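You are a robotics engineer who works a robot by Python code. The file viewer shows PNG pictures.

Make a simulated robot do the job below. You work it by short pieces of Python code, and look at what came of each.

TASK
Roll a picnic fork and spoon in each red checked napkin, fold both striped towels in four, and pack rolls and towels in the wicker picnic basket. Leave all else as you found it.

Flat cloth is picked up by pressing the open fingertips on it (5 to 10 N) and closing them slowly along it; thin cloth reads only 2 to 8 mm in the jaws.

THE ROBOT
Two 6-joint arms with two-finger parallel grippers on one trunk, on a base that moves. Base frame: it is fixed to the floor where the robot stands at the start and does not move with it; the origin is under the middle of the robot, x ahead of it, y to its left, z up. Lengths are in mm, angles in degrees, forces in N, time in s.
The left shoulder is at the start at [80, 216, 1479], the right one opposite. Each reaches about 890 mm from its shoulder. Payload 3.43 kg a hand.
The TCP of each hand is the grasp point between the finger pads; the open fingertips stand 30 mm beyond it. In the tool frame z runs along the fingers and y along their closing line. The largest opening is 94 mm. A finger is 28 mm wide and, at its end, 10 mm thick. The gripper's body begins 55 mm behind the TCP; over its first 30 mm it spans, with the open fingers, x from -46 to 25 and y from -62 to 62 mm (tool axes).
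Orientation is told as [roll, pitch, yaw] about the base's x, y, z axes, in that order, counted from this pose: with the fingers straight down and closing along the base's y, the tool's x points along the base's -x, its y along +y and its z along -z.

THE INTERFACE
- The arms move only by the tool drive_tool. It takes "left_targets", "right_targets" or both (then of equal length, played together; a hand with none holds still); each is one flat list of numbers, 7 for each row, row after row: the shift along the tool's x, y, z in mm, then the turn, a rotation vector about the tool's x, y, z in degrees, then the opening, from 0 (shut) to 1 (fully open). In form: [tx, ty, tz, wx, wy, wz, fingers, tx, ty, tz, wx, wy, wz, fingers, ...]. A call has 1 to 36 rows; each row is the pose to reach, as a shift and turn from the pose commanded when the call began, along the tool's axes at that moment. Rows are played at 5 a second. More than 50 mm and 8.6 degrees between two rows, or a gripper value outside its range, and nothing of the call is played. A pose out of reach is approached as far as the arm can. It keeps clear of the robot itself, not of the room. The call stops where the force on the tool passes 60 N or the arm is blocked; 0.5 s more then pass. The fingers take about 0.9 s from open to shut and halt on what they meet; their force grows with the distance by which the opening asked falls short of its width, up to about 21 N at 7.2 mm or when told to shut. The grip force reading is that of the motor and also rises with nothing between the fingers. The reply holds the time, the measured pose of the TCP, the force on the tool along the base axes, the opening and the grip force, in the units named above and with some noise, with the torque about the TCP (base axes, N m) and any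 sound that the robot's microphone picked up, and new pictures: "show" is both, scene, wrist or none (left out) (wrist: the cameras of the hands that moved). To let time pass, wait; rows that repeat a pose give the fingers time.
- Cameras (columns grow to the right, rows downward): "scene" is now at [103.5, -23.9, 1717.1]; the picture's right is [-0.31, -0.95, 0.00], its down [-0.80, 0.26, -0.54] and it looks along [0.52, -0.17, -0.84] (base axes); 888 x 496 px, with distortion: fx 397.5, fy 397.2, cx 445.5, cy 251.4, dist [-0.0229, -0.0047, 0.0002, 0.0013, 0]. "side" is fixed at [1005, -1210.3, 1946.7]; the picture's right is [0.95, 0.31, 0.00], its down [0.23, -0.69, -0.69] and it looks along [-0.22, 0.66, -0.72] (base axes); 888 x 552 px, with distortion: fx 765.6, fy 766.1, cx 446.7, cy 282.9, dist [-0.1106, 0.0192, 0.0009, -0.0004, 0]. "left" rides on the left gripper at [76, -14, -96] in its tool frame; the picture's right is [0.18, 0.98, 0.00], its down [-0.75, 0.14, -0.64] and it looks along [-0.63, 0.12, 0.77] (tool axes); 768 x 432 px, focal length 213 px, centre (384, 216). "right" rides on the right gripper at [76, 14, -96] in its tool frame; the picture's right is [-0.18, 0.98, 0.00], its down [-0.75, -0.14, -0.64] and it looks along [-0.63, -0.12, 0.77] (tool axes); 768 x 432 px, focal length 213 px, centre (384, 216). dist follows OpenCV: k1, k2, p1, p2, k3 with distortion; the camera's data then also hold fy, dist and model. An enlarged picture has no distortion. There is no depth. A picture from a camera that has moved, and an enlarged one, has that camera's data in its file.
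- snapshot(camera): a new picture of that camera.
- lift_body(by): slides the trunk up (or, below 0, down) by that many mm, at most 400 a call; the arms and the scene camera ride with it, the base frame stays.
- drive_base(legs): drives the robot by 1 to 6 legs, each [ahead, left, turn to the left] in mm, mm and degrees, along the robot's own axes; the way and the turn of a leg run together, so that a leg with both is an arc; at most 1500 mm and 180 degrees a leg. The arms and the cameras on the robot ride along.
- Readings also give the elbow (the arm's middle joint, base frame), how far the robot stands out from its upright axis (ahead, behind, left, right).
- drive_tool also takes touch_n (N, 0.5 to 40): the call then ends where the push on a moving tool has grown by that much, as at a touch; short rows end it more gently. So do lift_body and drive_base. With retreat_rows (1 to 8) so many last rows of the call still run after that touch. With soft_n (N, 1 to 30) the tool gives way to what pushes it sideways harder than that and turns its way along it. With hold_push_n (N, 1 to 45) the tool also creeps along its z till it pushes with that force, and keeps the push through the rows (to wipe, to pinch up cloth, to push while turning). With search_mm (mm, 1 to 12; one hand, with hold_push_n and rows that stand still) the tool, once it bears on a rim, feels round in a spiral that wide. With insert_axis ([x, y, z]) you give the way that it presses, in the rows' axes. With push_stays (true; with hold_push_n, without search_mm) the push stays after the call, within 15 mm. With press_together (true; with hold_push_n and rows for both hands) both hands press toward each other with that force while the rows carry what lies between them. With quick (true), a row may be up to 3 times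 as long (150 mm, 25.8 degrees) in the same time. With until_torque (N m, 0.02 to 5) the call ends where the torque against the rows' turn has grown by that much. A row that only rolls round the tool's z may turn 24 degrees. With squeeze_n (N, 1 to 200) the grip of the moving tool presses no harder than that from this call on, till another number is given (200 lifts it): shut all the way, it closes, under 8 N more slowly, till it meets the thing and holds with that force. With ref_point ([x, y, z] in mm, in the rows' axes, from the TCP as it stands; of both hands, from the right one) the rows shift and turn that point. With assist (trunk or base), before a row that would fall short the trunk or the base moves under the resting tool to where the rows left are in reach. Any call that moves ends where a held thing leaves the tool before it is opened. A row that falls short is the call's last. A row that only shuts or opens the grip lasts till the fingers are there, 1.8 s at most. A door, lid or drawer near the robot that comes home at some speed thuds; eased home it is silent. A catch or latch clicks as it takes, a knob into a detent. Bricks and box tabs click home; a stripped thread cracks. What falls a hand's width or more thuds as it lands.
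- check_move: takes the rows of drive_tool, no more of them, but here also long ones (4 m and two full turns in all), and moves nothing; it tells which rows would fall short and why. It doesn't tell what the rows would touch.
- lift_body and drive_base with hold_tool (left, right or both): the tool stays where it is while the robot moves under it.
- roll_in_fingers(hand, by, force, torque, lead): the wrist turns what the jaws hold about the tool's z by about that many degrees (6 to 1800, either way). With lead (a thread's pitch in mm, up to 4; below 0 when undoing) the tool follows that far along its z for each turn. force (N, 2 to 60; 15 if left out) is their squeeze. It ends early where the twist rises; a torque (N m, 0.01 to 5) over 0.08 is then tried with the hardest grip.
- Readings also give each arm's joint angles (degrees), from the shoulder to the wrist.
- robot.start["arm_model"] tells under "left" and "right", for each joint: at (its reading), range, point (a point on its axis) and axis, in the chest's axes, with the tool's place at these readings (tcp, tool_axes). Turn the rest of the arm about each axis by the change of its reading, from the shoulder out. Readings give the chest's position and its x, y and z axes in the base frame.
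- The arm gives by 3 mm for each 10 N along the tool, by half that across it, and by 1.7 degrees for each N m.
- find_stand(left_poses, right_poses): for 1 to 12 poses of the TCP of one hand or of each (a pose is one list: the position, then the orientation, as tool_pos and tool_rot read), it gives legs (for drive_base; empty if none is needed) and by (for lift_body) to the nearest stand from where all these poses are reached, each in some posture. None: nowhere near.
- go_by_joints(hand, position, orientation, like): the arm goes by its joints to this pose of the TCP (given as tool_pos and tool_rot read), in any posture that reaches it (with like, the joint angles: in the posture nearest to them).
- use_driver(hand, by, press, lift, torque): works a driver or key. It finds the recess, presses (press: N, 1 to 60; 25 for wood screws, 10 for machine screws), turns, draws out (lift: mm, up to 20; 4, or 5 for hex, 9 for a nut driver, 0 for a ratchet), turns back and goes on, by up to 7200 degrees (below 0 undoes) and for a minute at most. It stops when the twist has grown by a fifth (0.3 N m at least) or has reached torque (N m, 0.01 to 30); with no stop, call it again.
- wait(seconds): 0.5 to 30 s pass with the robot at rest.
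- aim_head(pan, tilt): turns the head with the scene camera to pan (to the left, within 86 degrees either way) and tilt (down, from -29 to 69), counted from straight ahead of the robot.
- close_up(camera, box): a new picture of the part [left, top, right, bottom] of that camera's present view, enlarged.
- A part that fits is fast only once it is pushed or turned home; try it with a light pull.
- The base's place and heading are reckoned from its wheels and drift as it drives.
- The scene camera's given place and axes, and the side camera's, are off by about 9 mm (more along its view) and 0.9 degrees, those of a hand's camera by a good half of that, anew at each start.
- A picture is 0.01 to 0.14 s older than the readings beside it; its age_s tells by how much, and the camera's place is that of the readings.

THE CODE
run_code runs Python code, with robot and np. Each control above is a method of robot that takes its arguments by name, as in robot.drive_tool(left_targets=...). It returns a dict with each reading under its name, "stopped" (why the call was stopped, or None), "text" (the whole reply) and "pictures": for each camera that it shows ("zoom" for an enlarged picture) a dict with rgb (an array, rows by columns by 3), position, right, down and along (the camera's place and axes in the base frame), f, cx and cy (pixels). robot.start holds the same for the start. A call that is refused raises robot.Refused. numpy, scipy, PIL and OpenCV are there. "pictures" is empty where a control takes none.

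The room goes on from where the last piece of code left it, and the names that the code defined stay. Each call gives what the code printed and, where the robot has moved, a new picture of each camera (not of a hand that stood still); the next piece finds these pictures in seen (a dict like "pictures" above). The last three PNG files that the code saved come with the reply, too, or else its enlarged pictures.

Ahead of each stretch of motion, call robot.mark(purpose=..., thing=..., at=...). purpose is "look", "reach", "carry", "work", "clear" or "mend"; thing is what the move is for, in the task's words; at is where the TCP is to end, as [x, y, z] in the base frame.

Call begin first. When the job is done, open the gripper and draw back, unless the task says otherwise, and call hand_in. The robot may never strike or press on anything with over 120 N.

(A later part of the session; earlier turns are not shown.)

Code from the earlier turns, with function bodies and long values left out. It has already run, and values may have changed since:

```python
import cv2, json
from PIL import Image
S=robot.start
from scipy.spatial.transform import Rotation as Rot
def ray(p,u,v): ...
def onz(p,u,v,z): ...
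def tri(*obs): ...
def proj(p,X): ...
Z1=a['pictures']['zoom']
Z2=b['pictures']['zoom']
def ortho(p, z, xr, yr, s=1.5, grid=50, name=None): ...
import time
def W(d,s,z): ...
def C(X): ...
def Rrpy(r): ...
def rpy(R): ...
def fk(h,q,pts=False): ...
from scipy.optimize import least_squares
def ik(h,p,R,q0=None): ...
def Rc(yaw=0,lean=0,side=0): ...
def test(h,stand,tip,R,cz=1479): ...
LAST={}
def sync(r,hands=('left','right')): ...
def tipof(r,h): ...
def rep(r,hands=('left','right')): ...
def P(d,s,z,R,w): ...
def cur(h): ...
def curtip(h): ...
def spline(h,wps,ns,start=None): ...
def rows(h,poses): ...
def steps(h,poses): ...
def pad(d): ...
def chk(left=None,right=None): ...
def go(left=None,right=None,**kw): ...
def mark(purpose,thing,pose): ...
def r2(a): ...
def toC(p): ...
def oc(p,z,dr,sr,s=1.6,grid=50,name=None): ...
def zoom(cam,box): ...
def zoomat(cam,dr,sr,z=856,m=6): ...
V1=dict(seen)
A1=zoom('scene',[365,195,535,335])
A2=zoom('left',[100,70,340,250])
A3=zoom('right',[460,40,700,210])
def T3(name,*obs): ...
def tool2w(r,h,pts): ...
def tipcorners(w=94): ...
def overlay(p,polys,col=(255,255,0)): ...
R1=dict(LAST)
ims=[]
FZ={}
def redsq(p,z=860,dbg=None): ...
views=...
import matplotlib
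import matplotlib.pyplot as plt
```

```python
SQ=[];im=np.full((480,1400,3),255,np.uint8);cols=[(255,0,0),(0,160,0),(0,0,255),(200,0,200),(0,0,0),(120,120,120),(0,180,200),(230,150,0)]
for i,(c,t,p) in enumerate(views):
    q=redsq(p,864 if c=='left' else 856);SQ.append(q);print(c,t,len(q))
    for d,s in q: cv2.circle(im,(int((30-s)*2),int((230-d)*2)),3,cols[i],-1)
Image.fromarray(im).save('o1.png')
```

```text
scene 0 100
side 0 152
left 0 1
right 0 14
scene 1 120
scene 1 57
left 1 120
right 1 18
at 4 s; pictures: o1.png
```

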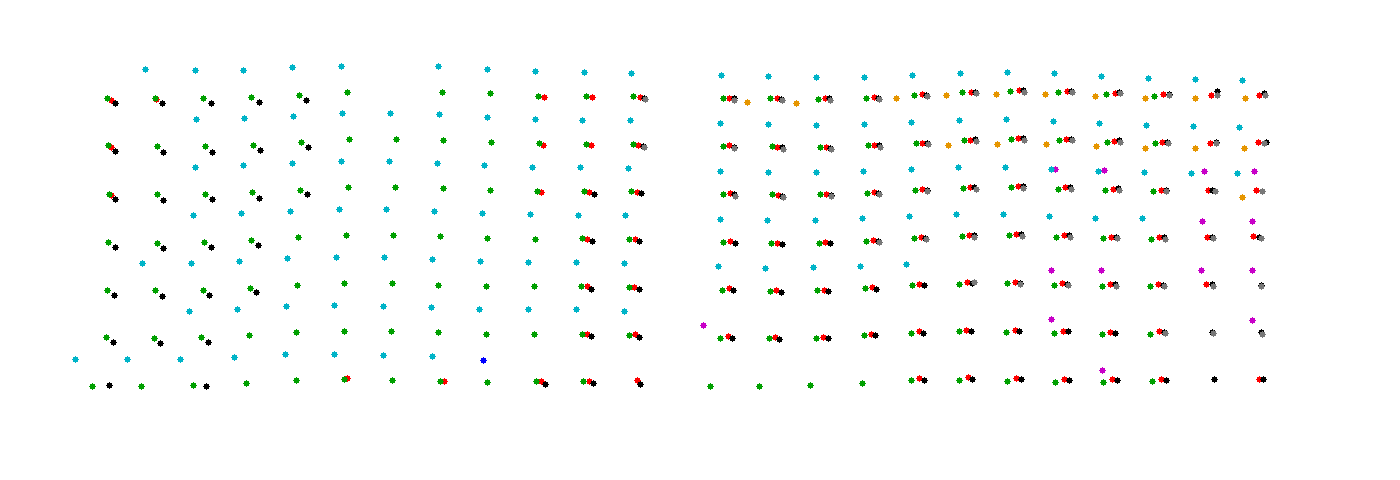

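```python
ref=list(SQ[1])
for q in SQ[4]:
    if np.min(np.linalg.norm(np.array(ref)-q,axis=1))>9: ref.append(q+[0,3])
ref=np.array(ref)
offs={2:(-11,-3),3:(-8,-4),6:(-11.5,-3),7:(1,-12)}
OBS=[] # (cam,t,pic,pointid,uv,sigma)
for i,(c,t,p) in enumerate(views):
    z=864 if c=='left' else 856
    for q in SQ[i]:
        dd=np.linalg.norm(ref-(q+offs.get(i,(0,0))),axis=1);j=dd.argmin()
        if dd[j]<7 and ref[j,0]>50: OBS.append((c,t,p,j,proj(p,W(q[0],q[1],z))[0],0.0015*p['f']*(1.5 if c in('left','right') else 0.6)))
pts0=[W(d,s,858) for d,s in ref];nsq=len(pts0)
man={'f1end':[('scene',1,A1,279,340),('left',1,A2,621,203),('right',1,A3,585,68),('side',0,Z2,444,317),('scene',0,Z1,515,217)],
'f1tn':[('scene',1,A1,555,272),('left',1,A2,159,97),('right',1,A3,140,128)],
'f1tf':[('scene',1,A1,546,249),('left',1,A2,181,143),('right',1,A3,136,177)],
'f1rn':[('scene',1,A1,489,303),('left',1,A2,309,110),('right',1,A3,234,98)],
'f2end':[('scene',1,A1,289,273),('right',1,A3,475,198),('side',0,Z2,495,339),('scene',0,Z1,513,184)],
's1end':[('scene',1,A1,277,220),('right',1,A3,426,286),('side',0,Z2,544,348),('scene',0,Z1,501,159)],
's2end':[('scene',1,A1,266,158),('right',1,A3,376,372),('side',0,Z2,605,361),('scene',0,Z1,487,130)],
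's1tip':[('scene',1,A1,525,148),('left',1,A2,239,286)],
'gc':[('scene',1,A1,304,315),('left',1,A2,578,215),('right',1,A3,507,116)]}
for k,v in man.items():
    pts0.append(tri(*[o[2:] for o in v])[0])
    for c,t,p,u,vv in v: OBS.append((c,t,p,len(pts0)-1,np.array([u,vv],float),3.))
pts0=np.array(pts0)
FOBS=[('left',FZ['left',0],'left',(1,-1),(422,139),6),('left',FZ['left',0],'left',(-1,-1),(428,345),10),('left',FZ['left',1],'left',(1,1),(384,141),6),('left',FZ['left',1],'left',(-1,1),(299,317),8),
('right',FZ['right',0],'right',(1,-1),(345,60),6),('right',FZ['right',0],'right',(-1,-1),(443,260),8),('right',FZ['right',1],'right',(1,1),(392,27),6),('right',FZ['right',1],'right',(-1,1),(381,280),10),
('scene',FZ['scene','left'],'left',(1,-1),(616,267),2.5),('scene',FZ['scene','right'],'right',(1,1),(357,325),2.5),('side',FZ['side','right'],'right',(0,-56/47),(394,457),4)]
cams=['scene','side','left','right']
def corr(p,x):
    A=np.stack([p['right'],p['down'],p['along']],1);U,_,Vt=np.linalg.svd(A);A=U@Vt
    B=A@Rot.from_rotvec(np.radians(x[3:6])).as_matrix();q=dict(p)
    q['position']=np.array(p['position'])+A@x[:3];q['right'],q['down'],q['along']=B.T;return q
c1=np.array([247.7,-222.4,0])
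def to0(X,b): return (X-c1)@Rot.from_euler('z',b[2],degrees=True).as_matrix().T+c1+[b[0],b[1],0]   # present frame -> start frame
from collections import defaultdict
G=defaultdict(list)
for o in OBS: G[(o[0],o[1],id(o[2]))].append(o)
def unpack(x): return {c:x[6*i:6*i+6] for i,c in enumerate(cams)},x[24:27],x[27],x[28:30],x[30:].reshape(-1,3)
def res(x):
    cm,b,zt,ab,Pn=unpack(x);out=[]
    for (c,t,_),os in G.items():
        X=Pn[[o[3] for o in os]]
        if t==0: X=to0(X,b)
        out.append(((proj(corr(os[0][2],cm[c]),X)-np.array([o[4] for o in os]))/np.array([o[5] for o in os])[:,None]).ravel())
    for c,p,h,(sx,sy),uv,sg in FOBS:
        X=tool2w(R1,h,[sx*ab[0],sy*47,ab[1]])
        if c=='side': X=to0(X,b)
        out.append((proj(corr(p,cm[c]),X)[0]-uv)/sg)
    for c in cams: out.append(cm[c]/(np.array([5,5,8,.55,.55,.55])*(1 if c in('scene','side') else .6)))
    out+= [b/[4,4,.3],(ab-[13.3,29.7])/[.6,.4],(Pn[:nsq,2]-zt)/0.4,((Pn-pts0)/50).ravel()]
    return np.concatenate(out)
x0=np.r_[np.zeros(27),858,13.3,29.7,pts0.ravel()]
t0=time.time();sol=least_squares(res,x0,loss='soft_l1',x_scale='jac',max_nfev=25);print(time.time()-t0,sol.cost,len(sol.fun))
CM,BD,ZT,ab,Pn=unpack(sol.x)
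np.set_printoptions(precision=2);print(CM,BD,ZT,ab);np.set_printoptions(precision=1)
for i,k in enumerate(man): print(k,C(Pn[nsq+i]))
r=res(sol.x);i=0
for k,os in G.items(): n=2*len(os);print(k[:2],len(os),round(np.sqrt(np.mean(r[i:i+n]**2)),2));i+=n
print(r[i:i+22])
```

```text
16.90835475921631 41.79898862464452 1818
{'scene': array([-5.46, -0.63, -0.79,  0.31, -0.03,  0.42]), 'side': array([ 1.14,  3.87, -6.65,  0.2 ,  0.23,  0.11]), 'left': array([ 1.77, -5.04, -1.29,  0.15, -0.26, -0.7 ]), 'right': array([-0.9 ,  1.68, 12.59,  0.11,  0.19,  0.43])} [ 0.91  1.11 -0.15] 859.7966786145283 [13.65 28.85]
f1end [ 223.8 -403.7  861.8]
f1tn [ 208.2 -598.   877.7]
f1tf [ 227.7 -598.   878.7]
f1rn [ 208.5 -550.3  858.9]
f2end [ 273.2 -424.7  862.2]
s1end [ 318.8 -428.   862.1]
s2end [ 374.1 -433.5  861.9]
s1tip [ 316.3 -616.4  871.4]
gc [ 237.7 -426.1  860.2]
('scene', 0) 91 0.14
('side', 0) 135 0.15
('right', 0) 12 0.14
('scene', 1) 105 0.31
('scene', 1) 57 0.39
('left', 1) 109 0.11
('right', 1) 15 0.19
('left', 1) 6 0.29
('right', 1) 8 0.2
[ 0.5  0.3  0.2  0.5 -0.2  0.  -0.2  0.4 -0.4 -0.3  0.1  0.8 -0.1  0.5 -0.1 -0.4 -2.  -0.8  0.6 -1.  -0.7 -3. ]
at 4 s; pictures: none, as the robot has not moved
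```

```python
def cal(c,p,t=1):
    q=corr(p,CM[c])
    if c=='side' or t==0:
        Rz=Rot.from_euler('z',BD[2],degrees=True).as_matrix()
        q['position']=Rz.T@(q['position']-c1-[BD[0],BD[1],0])+c1
        for k in('right','down','along'): q[k]=Rz.T@q[k]
    return q
def Z(c,box): return cal(c,zoom(c,box))
def snap(c): return cal(c,robot.snapshot(camera=c)['pictures'][c])
def Zat(c,dr,sr,z=858,m=4,p=None):
    p=p or snap(c);uv=proj(p,[W(d,s,zz) for d in dr for s in sr for zz in np.atleast_1d(z)]);h,w=p['rgb'].shape[:2]
    return Z(c,[max(0,uv[:,0].min()-m),max(0,uv[:,1].min()-m),min(w,uv[:,0].max()+m),min(h,uv[:,1].max()+m)])
a1,a2,a3=cal('scene',A1),cal('left',A2),cal('right',A3);z1,z2=cal('scene',Z1,0),cal('side',Z2)
T3('fork1 neck',(a1,440,294),(a2,372,157),(a3,322,118))
T3('fork2 neck',(a1,441,225),(a2,365,246),(a3,247,246))
T3('fork2 tine near',(a1,555,199),(a2,177,208))
T3('sp1 neck',(a1,446,163),(a2,357,314))
T3('sp2 neck',(a1,431,107),(a2,371,375))
T3('sp2 tip',(a1,508,92),(a2,271,350))
v1={c:cal(c,V1[c]) for c in V1}
B1=Zat('side',(330,410),(-640,-400));B2=Zat('scene',(0,200),(-640,-300));B3=Zat('scene',(0,400),(-330,20))
oc(a1,866,(190,410),(-680,-380),4,25,name='o1.png');oc(v1['scene'],860,(-20,420),(-720,20),1.8,name='o2.png')
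Image.fromarray(B1['rgb']).save('o3.png')
```

```text
fork1 neck [ 219.6 -518.   872.2] [1.0, 0.6, 0.5]
fork2 neck [ 272.8 -536.5  871.7] [0.7, 0.2, 0.6]
fork2 tine near [ 265.6 -620.1  876.1] [0.4, 0.4]
sp1 neck [ 324.2 -557.1  869.5] [0.8, 0.8]
sp2 neck [ 374.1 -561.8  872.1] [0.5, 0.5]
sp2 tip [ 371.1 -623.2  867.6] [1.0, 1.0]
at 4 s; pictures: o1.png, o2.png, o3.png
```

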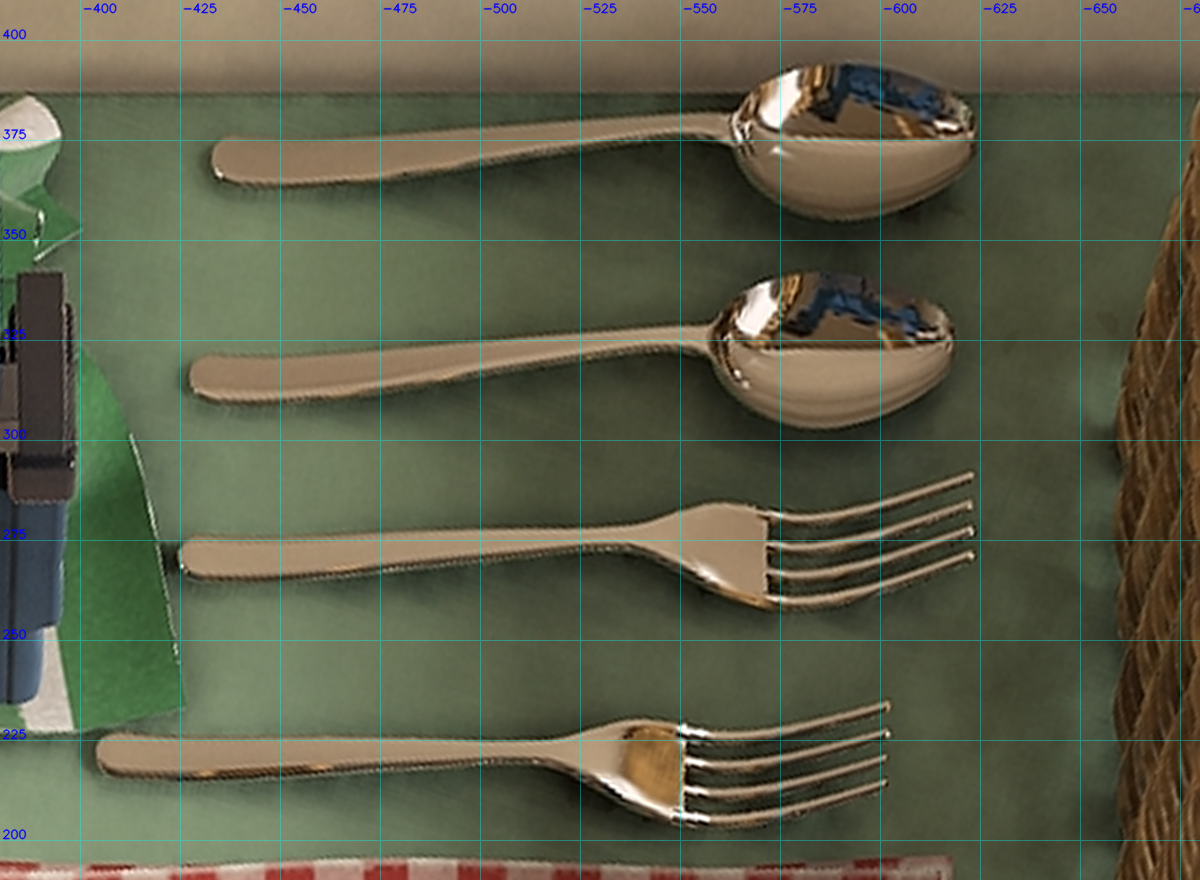

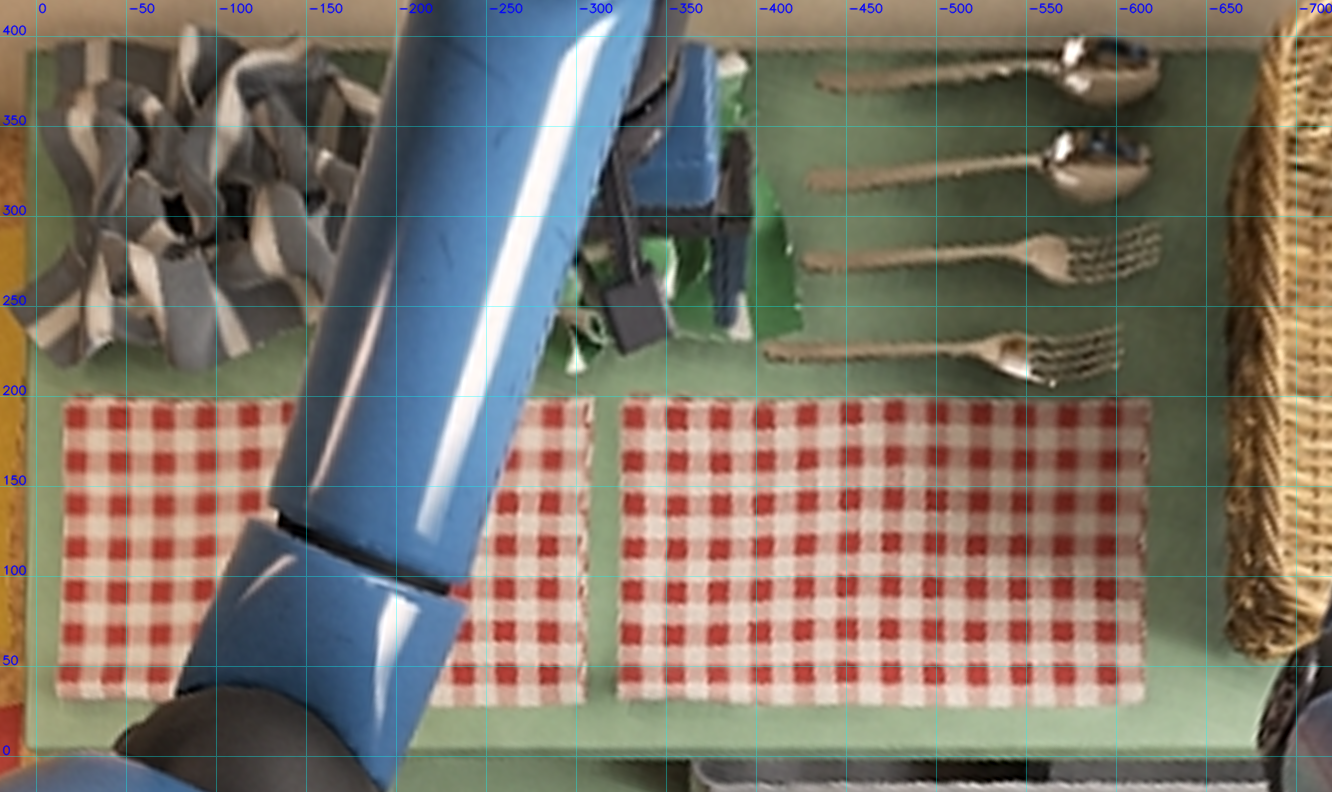

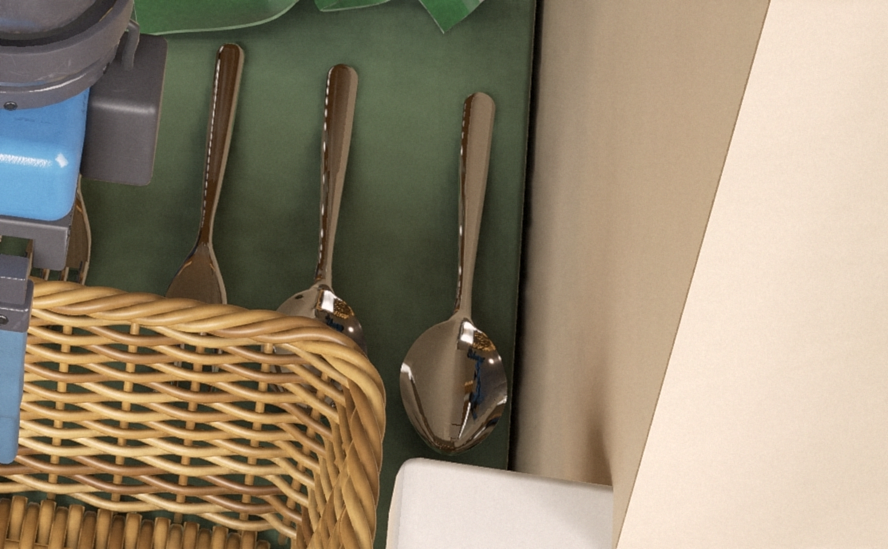

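```python
print('wall',C(onz(B1,536,100,857)),C(onz(B1,528,100,857)),C(onz(B1,520,400,857)))
T3('sill/wall',(B1,612,485),(v1['scene'],561,98))
sp1=(321.4,-533);Rs1=Rc(-88.5)
pr=spline('right',[P(270,-590,1005,Rc(-50),55),P(318,-536,945,Rc(-84),28),P(*sp1,900,Rs1,24)],[7,5,3])
pl=spline('left',[P(120,-130,992,Rc(-45),65),P(60,40,960,Rc(-90),40)],[7,8])
chk(pl,pr)
```

```text
wall [ 398.2 -429.3  857. ] [ 395.  -429.9  857. ] [ 398.7 -581.7  857. ]
sill/wall [ 399.3 -842.9 1172.2] [11.4, 11.4]
{'left': (15, (np.float64(32.3), np.float64(6.5))), 'right': (15, (np.float64(22.1), np.float64(7.2)))} every row is in reach
at 4 s; pictures: scene, side
```

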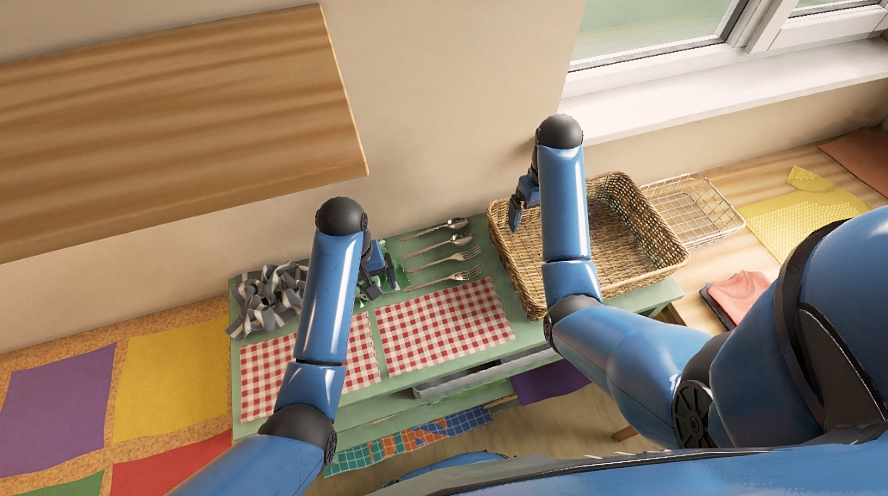

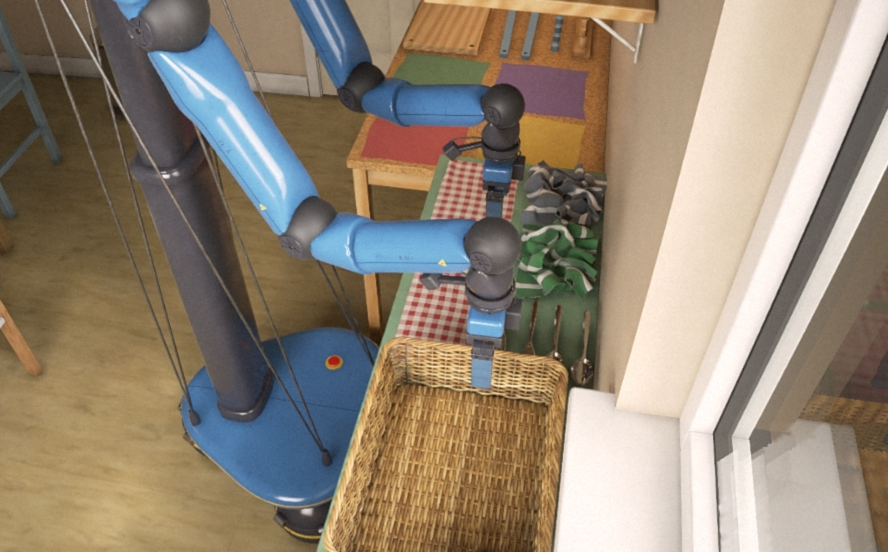

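```python
for ln in (0,6,10):
    print(ln,test('right',(-338,-350,0.2),(321,-533,860),Rc(-88.5,ln)))
    chk(right=pr+[P(*sp1,860,Rc(-88.5,ln),24)])
```

```text
0 (array([ -3. ,  50.3,   0. ,  12.5,   0. , -61.3,  91.7]), np.float64(8.6), array([  44.6, -548.4, 1276.5]))
{'right': (16, (np.float64(40.0), np.float64(7.2)))} right hand would fall short: row 16 (row 16: the arm is stretched; short by 21.0 mm and 0.0 degrees; the last pose is in reach with the trunk moved by -150.0 mm; with assist the robot looks for a place from which the rows are in reach)
6 (array([ -3.1,  41. ,   0. ,  30.4,  -0.4, -65.4,  92. ]), np.float64(0.0), array([   7.7, -549.8, 1230. ]))
{'right': (16, (np.float64(40.3), np.float64(7.2)))} every row is in reach
10 (array([ -3.2,  35.3,   0. ,  40.5,  -0.6, -65.8,  92.2]), np.float64(0.0), array([ -18.1, -550.9, 1205. ]))
{'right': (16, (np.float64(40.8), np.float64(10.0)))} every row is in reach
at 4 s; pictures: scene, side
```

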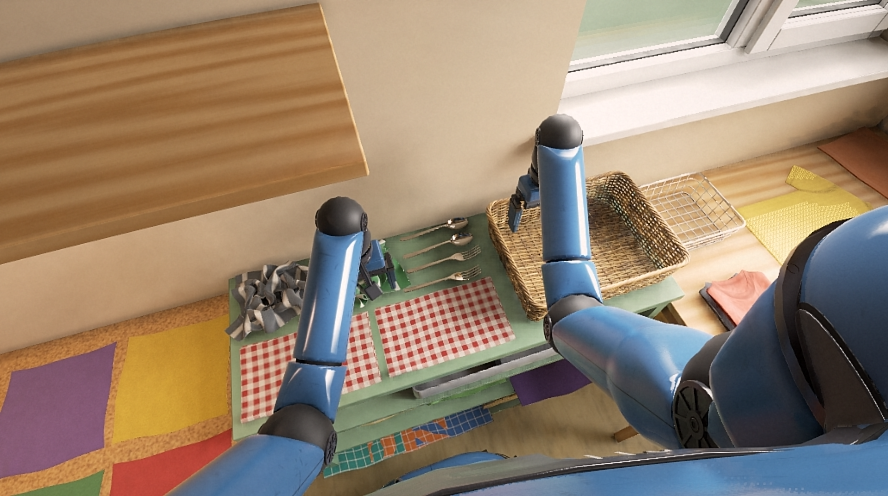

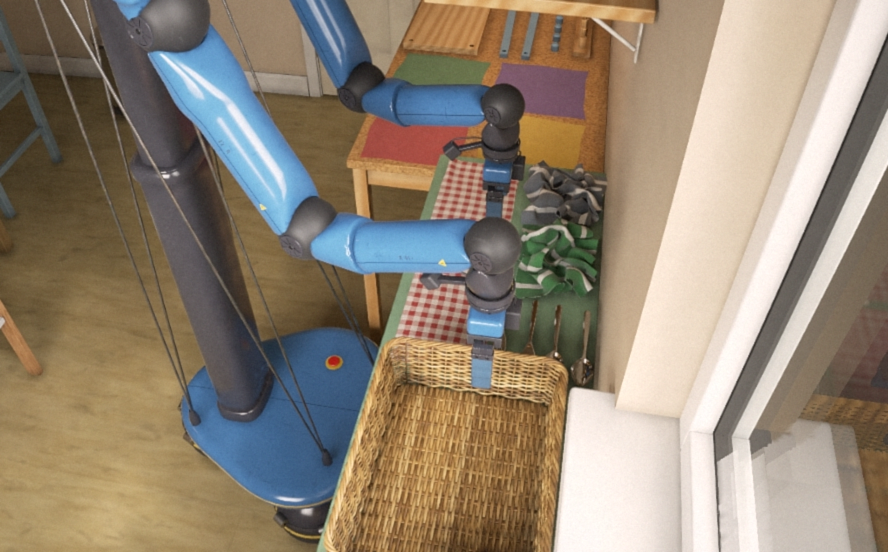

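```python
Rs1=Rc(-88.5,7)
pr=spline('right',[P(265,-590,1005,Rc(-50,4),55),P(312,-536,940,Rc(-84,7),26),P(318.5,-533,890,Rs1,22)],[7,5,3])
mark('reach','spoon',P(321,-533,862,Rs1,22))
r=go(pl,pr)
def look(h,r=None,polys=(),name='o1.png',box=(234,60,534,260)):
    z=Z(h,box);r=r or LAST
    tc=tool2w(r,h,tipcorners(r[h+'_width']));im=overlay(z,[tc[:4],tc[4:]])
    if len(polys): im=overlay(dict(z,rgb=im),[np.array([W(*q) for q in pl]) for pl in polys],(255,0,255))
    Image.fromarray(im).save(name);return z
zz=look('right',polys=[[(318.5,-428,863),(322,-557,871),(322,-618,869),(322,-557,871)],[(273.2,-424.7,862),(272.8,-536.5,872)],[(374.1,-433.5,862),(374.5,-562,872)]],box=(184,0,584,260))
```

```text
t 7.5 stopped None
  left tip [ 61.   39.5 959.4] rot [0.0, 0.1, -82.2] F [1.2, -1.2, -1.8] w 40.4 g 0.1 q [28.0, 2.8, 0.0, 107.6, -0.1, -110.3, -118.5]
  right tip [ 319.  -534.   888.9] rot [6.8, -0.1, -80.6] F [-0.5, -0.3, -0.6] w 23.0 g 0.1 q [-2.8, 35.3, 0.0, 46.5, -0.3, -75.0, 91.8]
at 8 s; pictures: scene, right, left, side, o1.png
```

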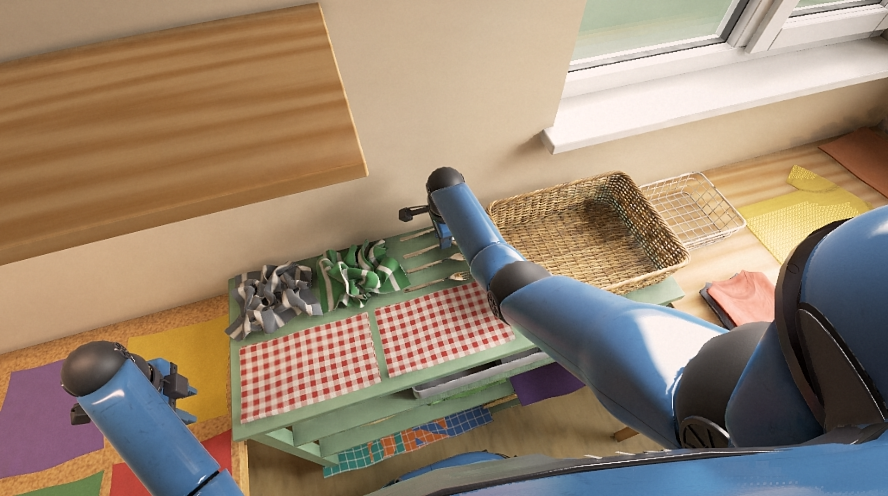

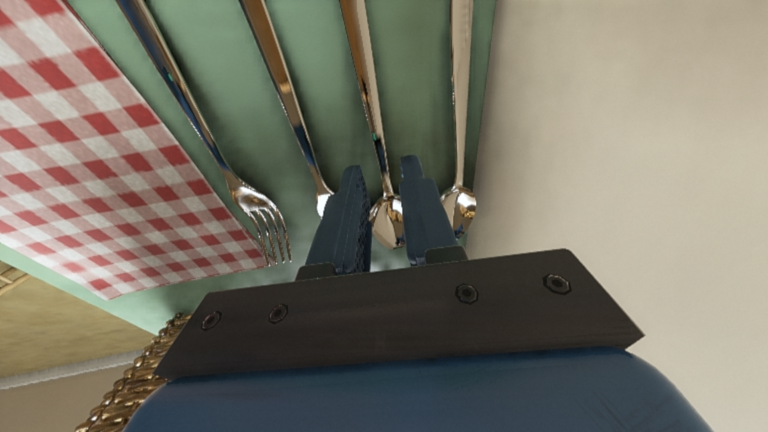

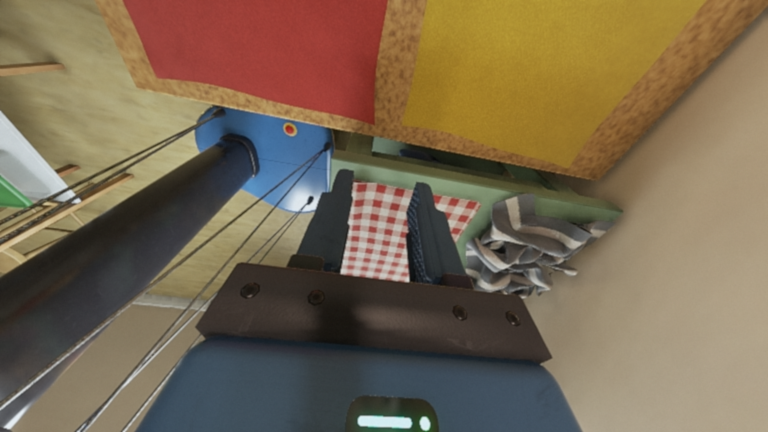

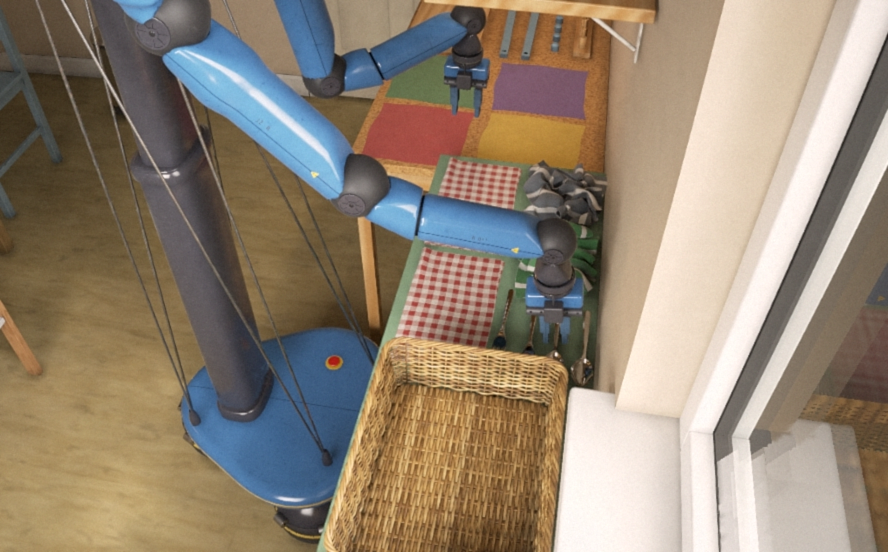

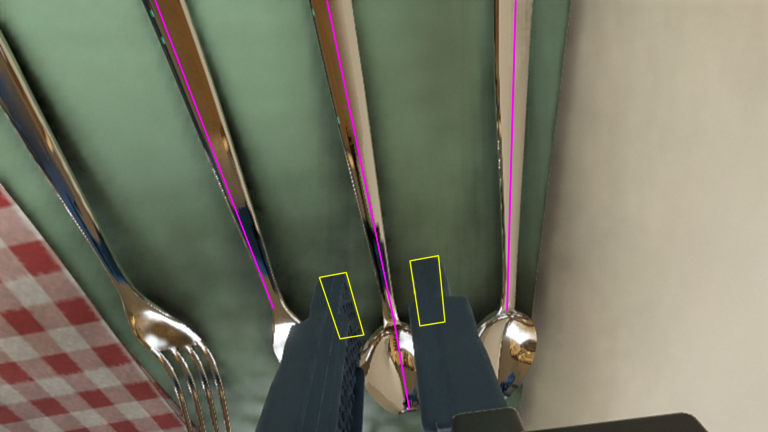

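```python
g=P(321.7,-532.5,862.5,Rs1,22)
r=go(right=spline('right',[g],[3])+[P(321.7,-532.5,862.5,Rs1,0)]*2)
mark('carry','spoon',P(102,-472,865,Rc(-90,7),0))
if 2<r['right_width']<10:
    r=go(right=spline('right',[P(316,-532,895,Rs1,0),P(200,-497,925,Rc(-89.5,7),0),P(102,-471.5,885,Rc(-90,7),0)],[2,4,4]))
    zz=look('right',polys=[[(102,-368,886),(102,-557,890)]],box=(184,0,584,260))
```

```text
t 9.5 stopped None
  right tip [ 323.  -533.6  862.4] rot [7.2, -0.2, -80.6] F [0.3, -0.9, 2.3] w 5.9 g 21.3 q [-2.9, 39.1, 0.0, 34.5, -0.4, -66.4, 91.9]
t 12.0 stopped None
  right tip [ 102.4 -472.4  884.1] rot [7.1, -0.1, -82.1] F [-0.2, 0.9, -0.7] w 5.9 g 21.5 q [-15.4, -2.2, 0.0, 99.2, -2.0, -90.2, 105.7]
at 12 s; pictures: scene, right, side, o1.png
```

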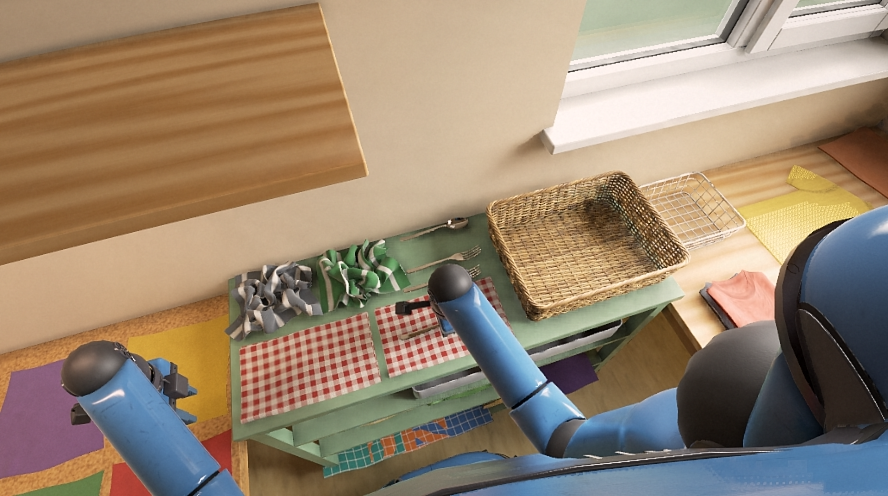

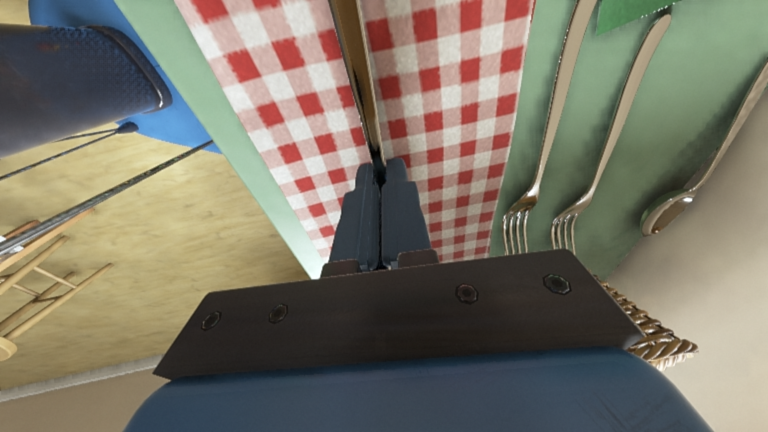

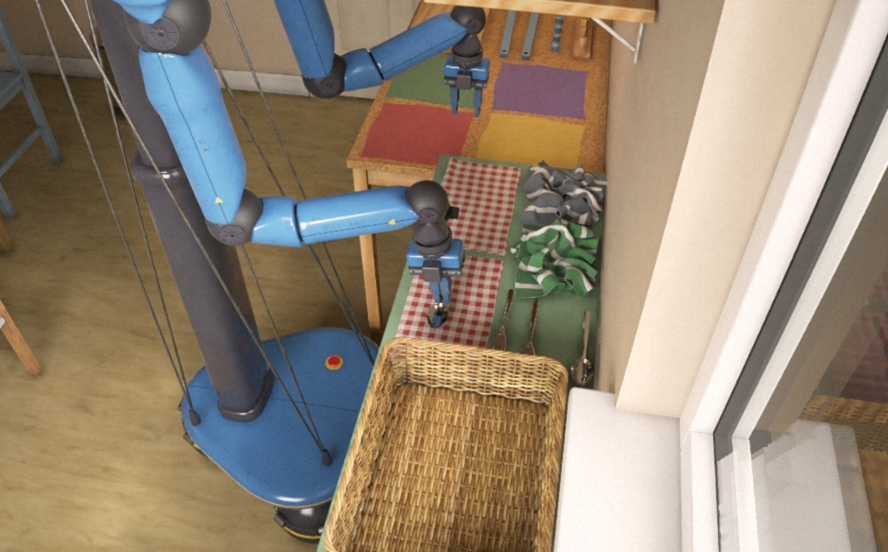

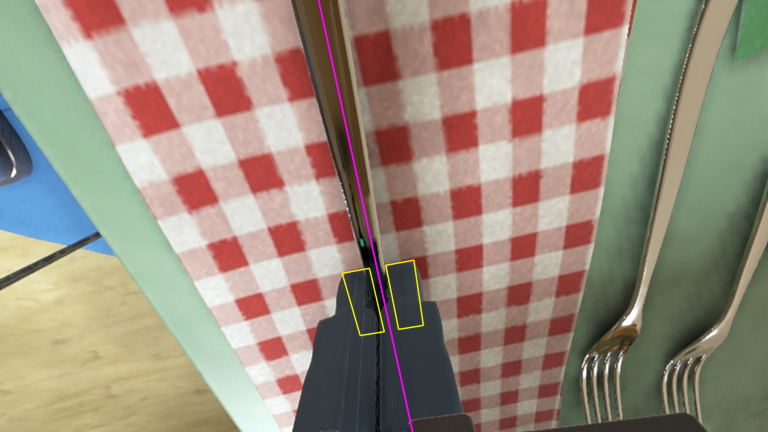

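```python
Rp=Rc(-90,7)
r=go(right=spline('right',[P(102,-471.5,866,Rp,0)],[3])+[P(102,-471.5,866,Rp,20)])
Rf1=Rc(-91.7,0)
mark('reach','fork',P(220,-501.5,864,Rf1,20))
r=go(right=spline('right',[P(103,-473,895,Rp,20),P(165,-488,908,Rc(-91,3),20),P(219.5,-501,888,Rf1,20),P(220,-501,864.5,Rf1,20)],[2,2,3,3]))
zz=look('right',polys=[[(223.8,-403.7,862),(219.6,-518,872)],[(102,-368,865),(102,-497,873)]],box=(0,0,584,330))
G1=Zat('scene',(40,170),(-600,-340))
oc(G1,868,(20,200),(-630,-310),3,25,name='o2.png');
```

```text
t 13.2 stopped None
  right tip [ 103.5 -472.3  865.4] rot [7.1, -0.1, -82.1] F [-1.0, -1.2, -0.7] w 19.8 g 0.1 q [-15.4, -1.9, 0.0, 95.6, -2.0, -86.9, 105.8]
t 15.8 stopped None
  right tip [ 221.  -501.9  863.5] rot [-0.1, -0.1, -84.0] F [0.8, 0.5, -1.2] w 19.8 g 0.0 q [-7.2, 21.5, 0.0, 65.0, -0.1, -86.6, 99.4]
at 16 s; pictures: scene, right, side, o1.png, o2.png
```

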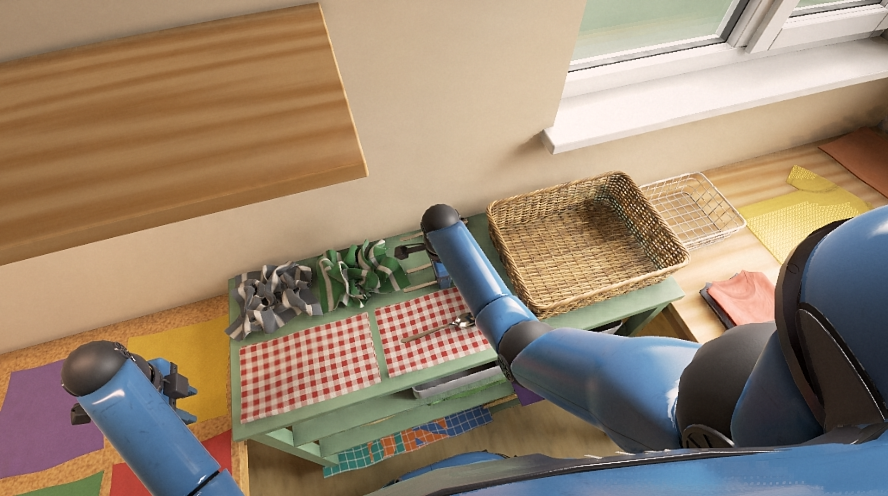

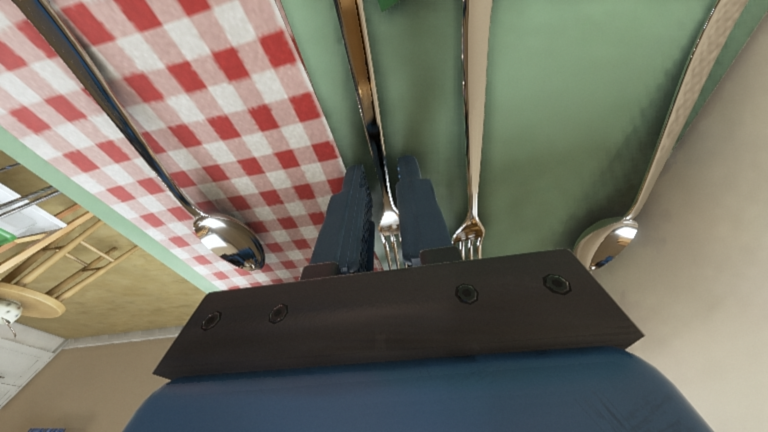

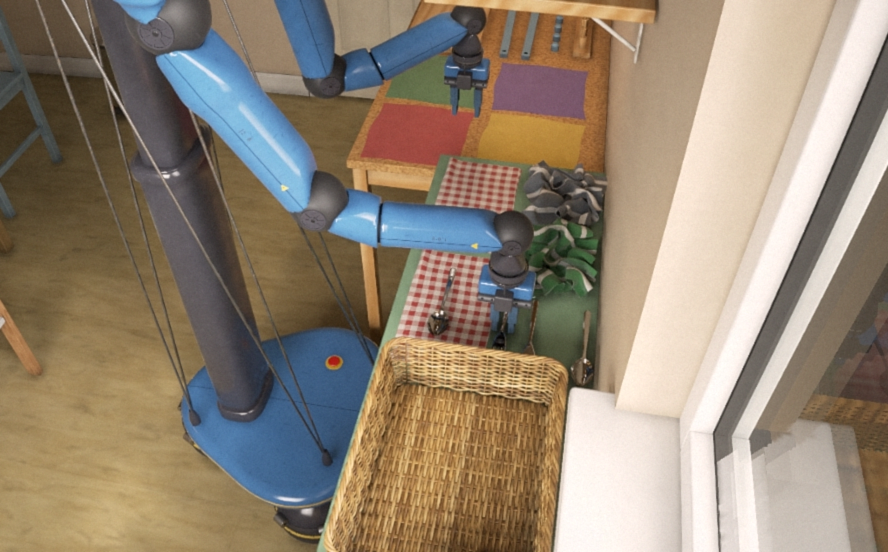

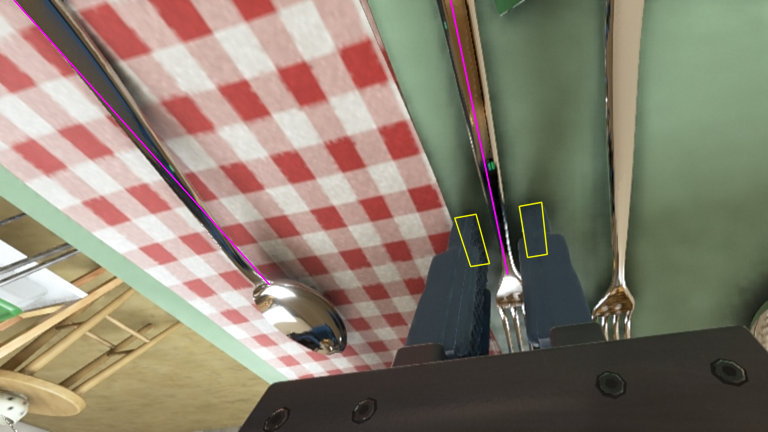

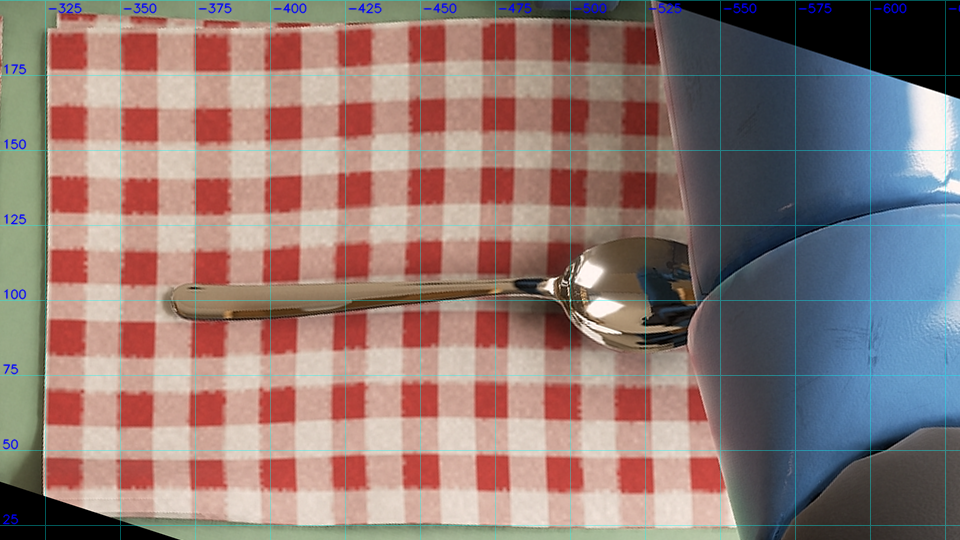

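```python
r=go(right=[P(220,-501,864.5,Rf1,0)])
Rv=Rc(-90,0)
mark('carry','fork',P(101,-476,877,Rv,0))
if 2<r['right_width']<10:
    r=go(right=spline('right',[P(216,-501,893,Rf1,0),P(155,-487,910,Rc(-91),0),P(100.8,-476,890,Rv,0)],[2,3,3]))
    zz=look('right',polys=[[(102,-368,865),(101,-497,873)]],box=(234,0,534,240))
    G2=Zat('side',(60,150),(-600,-350),z=[860,900])
```

```text
t 16.5 stopped None
  right tip [ 221.1 -501.9  863.1] rot [-0.1, -0.1, -84.0] F [0.4, 0.9, -0.8] w 6.4 g 21.3 q [-7.2, 21.6, 0.0, 64.8, -0.1, -86.5, 99.5]
t 18.5 stopped None
  right tip [ 101.1 -476.2  889.1] rot [0.0, 0.0, -82.4] F [1.7, 1.0, -1.4] w 6.4 g 20.4 q [-13.6, 2.0, 0.0, 95.7, 0.0, -97.8, 104.3]
at 19 s; pictures: scene, right, side, o1.png
```

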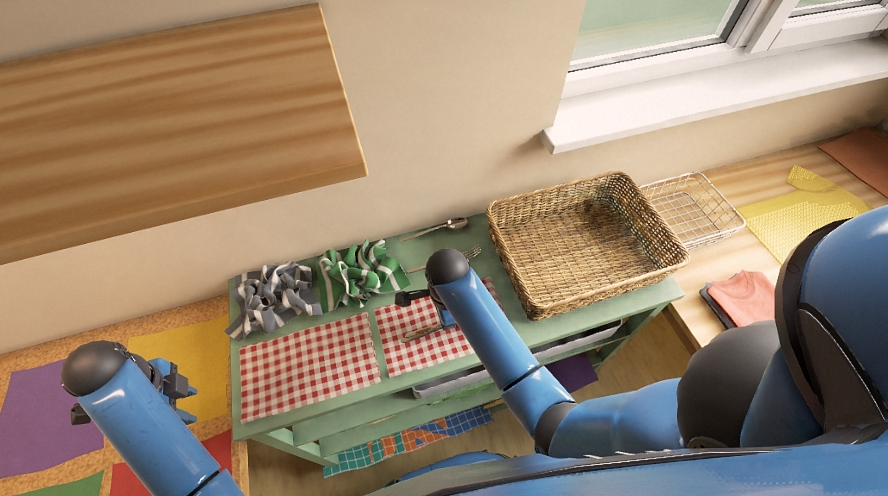

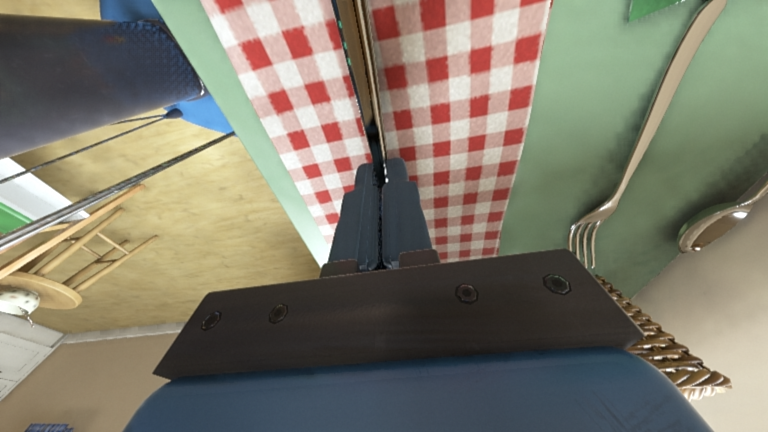

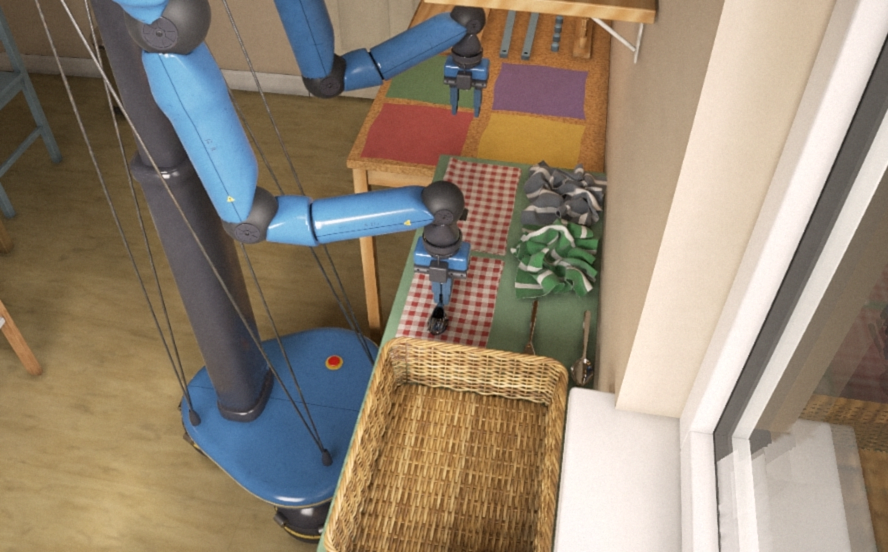

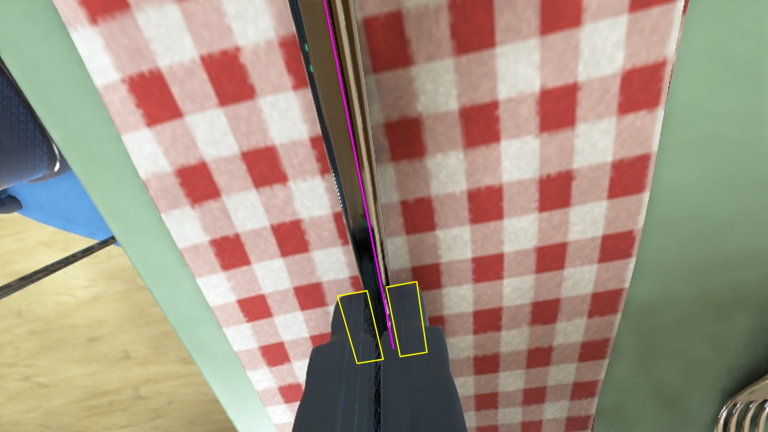

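```python
r=go(right=spline('right',[P(100.8,-476,875.5,Rv,0)],[3])+[P(100.8,-476,875.5,Rv,18)])
Rs2=Rc(-90,21)
mark('reach','spoon',P(375.5,-537.5,865,Rs2,18))
pr=spline('right',[P(102,-477,905,Rv,18),P(240,-508,925,Rc(-90,12),18),P(364,-537,892,Rs2,18)],[2,4,5])
r=go(right=pr)
zz=look('right',polys=[[(374.1,-433.5,862),(374.5,-562,872)]],box=(184,0,584,260))
G1=Zat('scene',(40,170),(-600,-340));G2=Zat('side',(60,150),(-600,-350),z=[860,900])
Image.fromarray(G2['rgb']).save('o2.png');Image.fromarray(G1['rgb']).save('o3.png')
```

```text
t 20.0 stopped None
  right tip [ 102.3 -476.7  874.8] rot [-0.1, 0.0, -82.4] F [-0.4, 1.0, -1.7] w 18.5 g 0.0 q [-13.5, 2.1, 0.0, 93.1, 0.0, -95.3, 104.2]
t 22.7 stopped None
  right tip [ 365.3 -537.9  890.3] rot [20.7, -0.1, -82.4] F [-1.0, 0.0, -0.1] w 18.5 g 0.0 q [-2.6, 33.7, 0.0, 47.1, -1.5, -60.1, 93.8]
at 23 s; pictures: scene, right, side, o1.png, o2.png, o3.png
```

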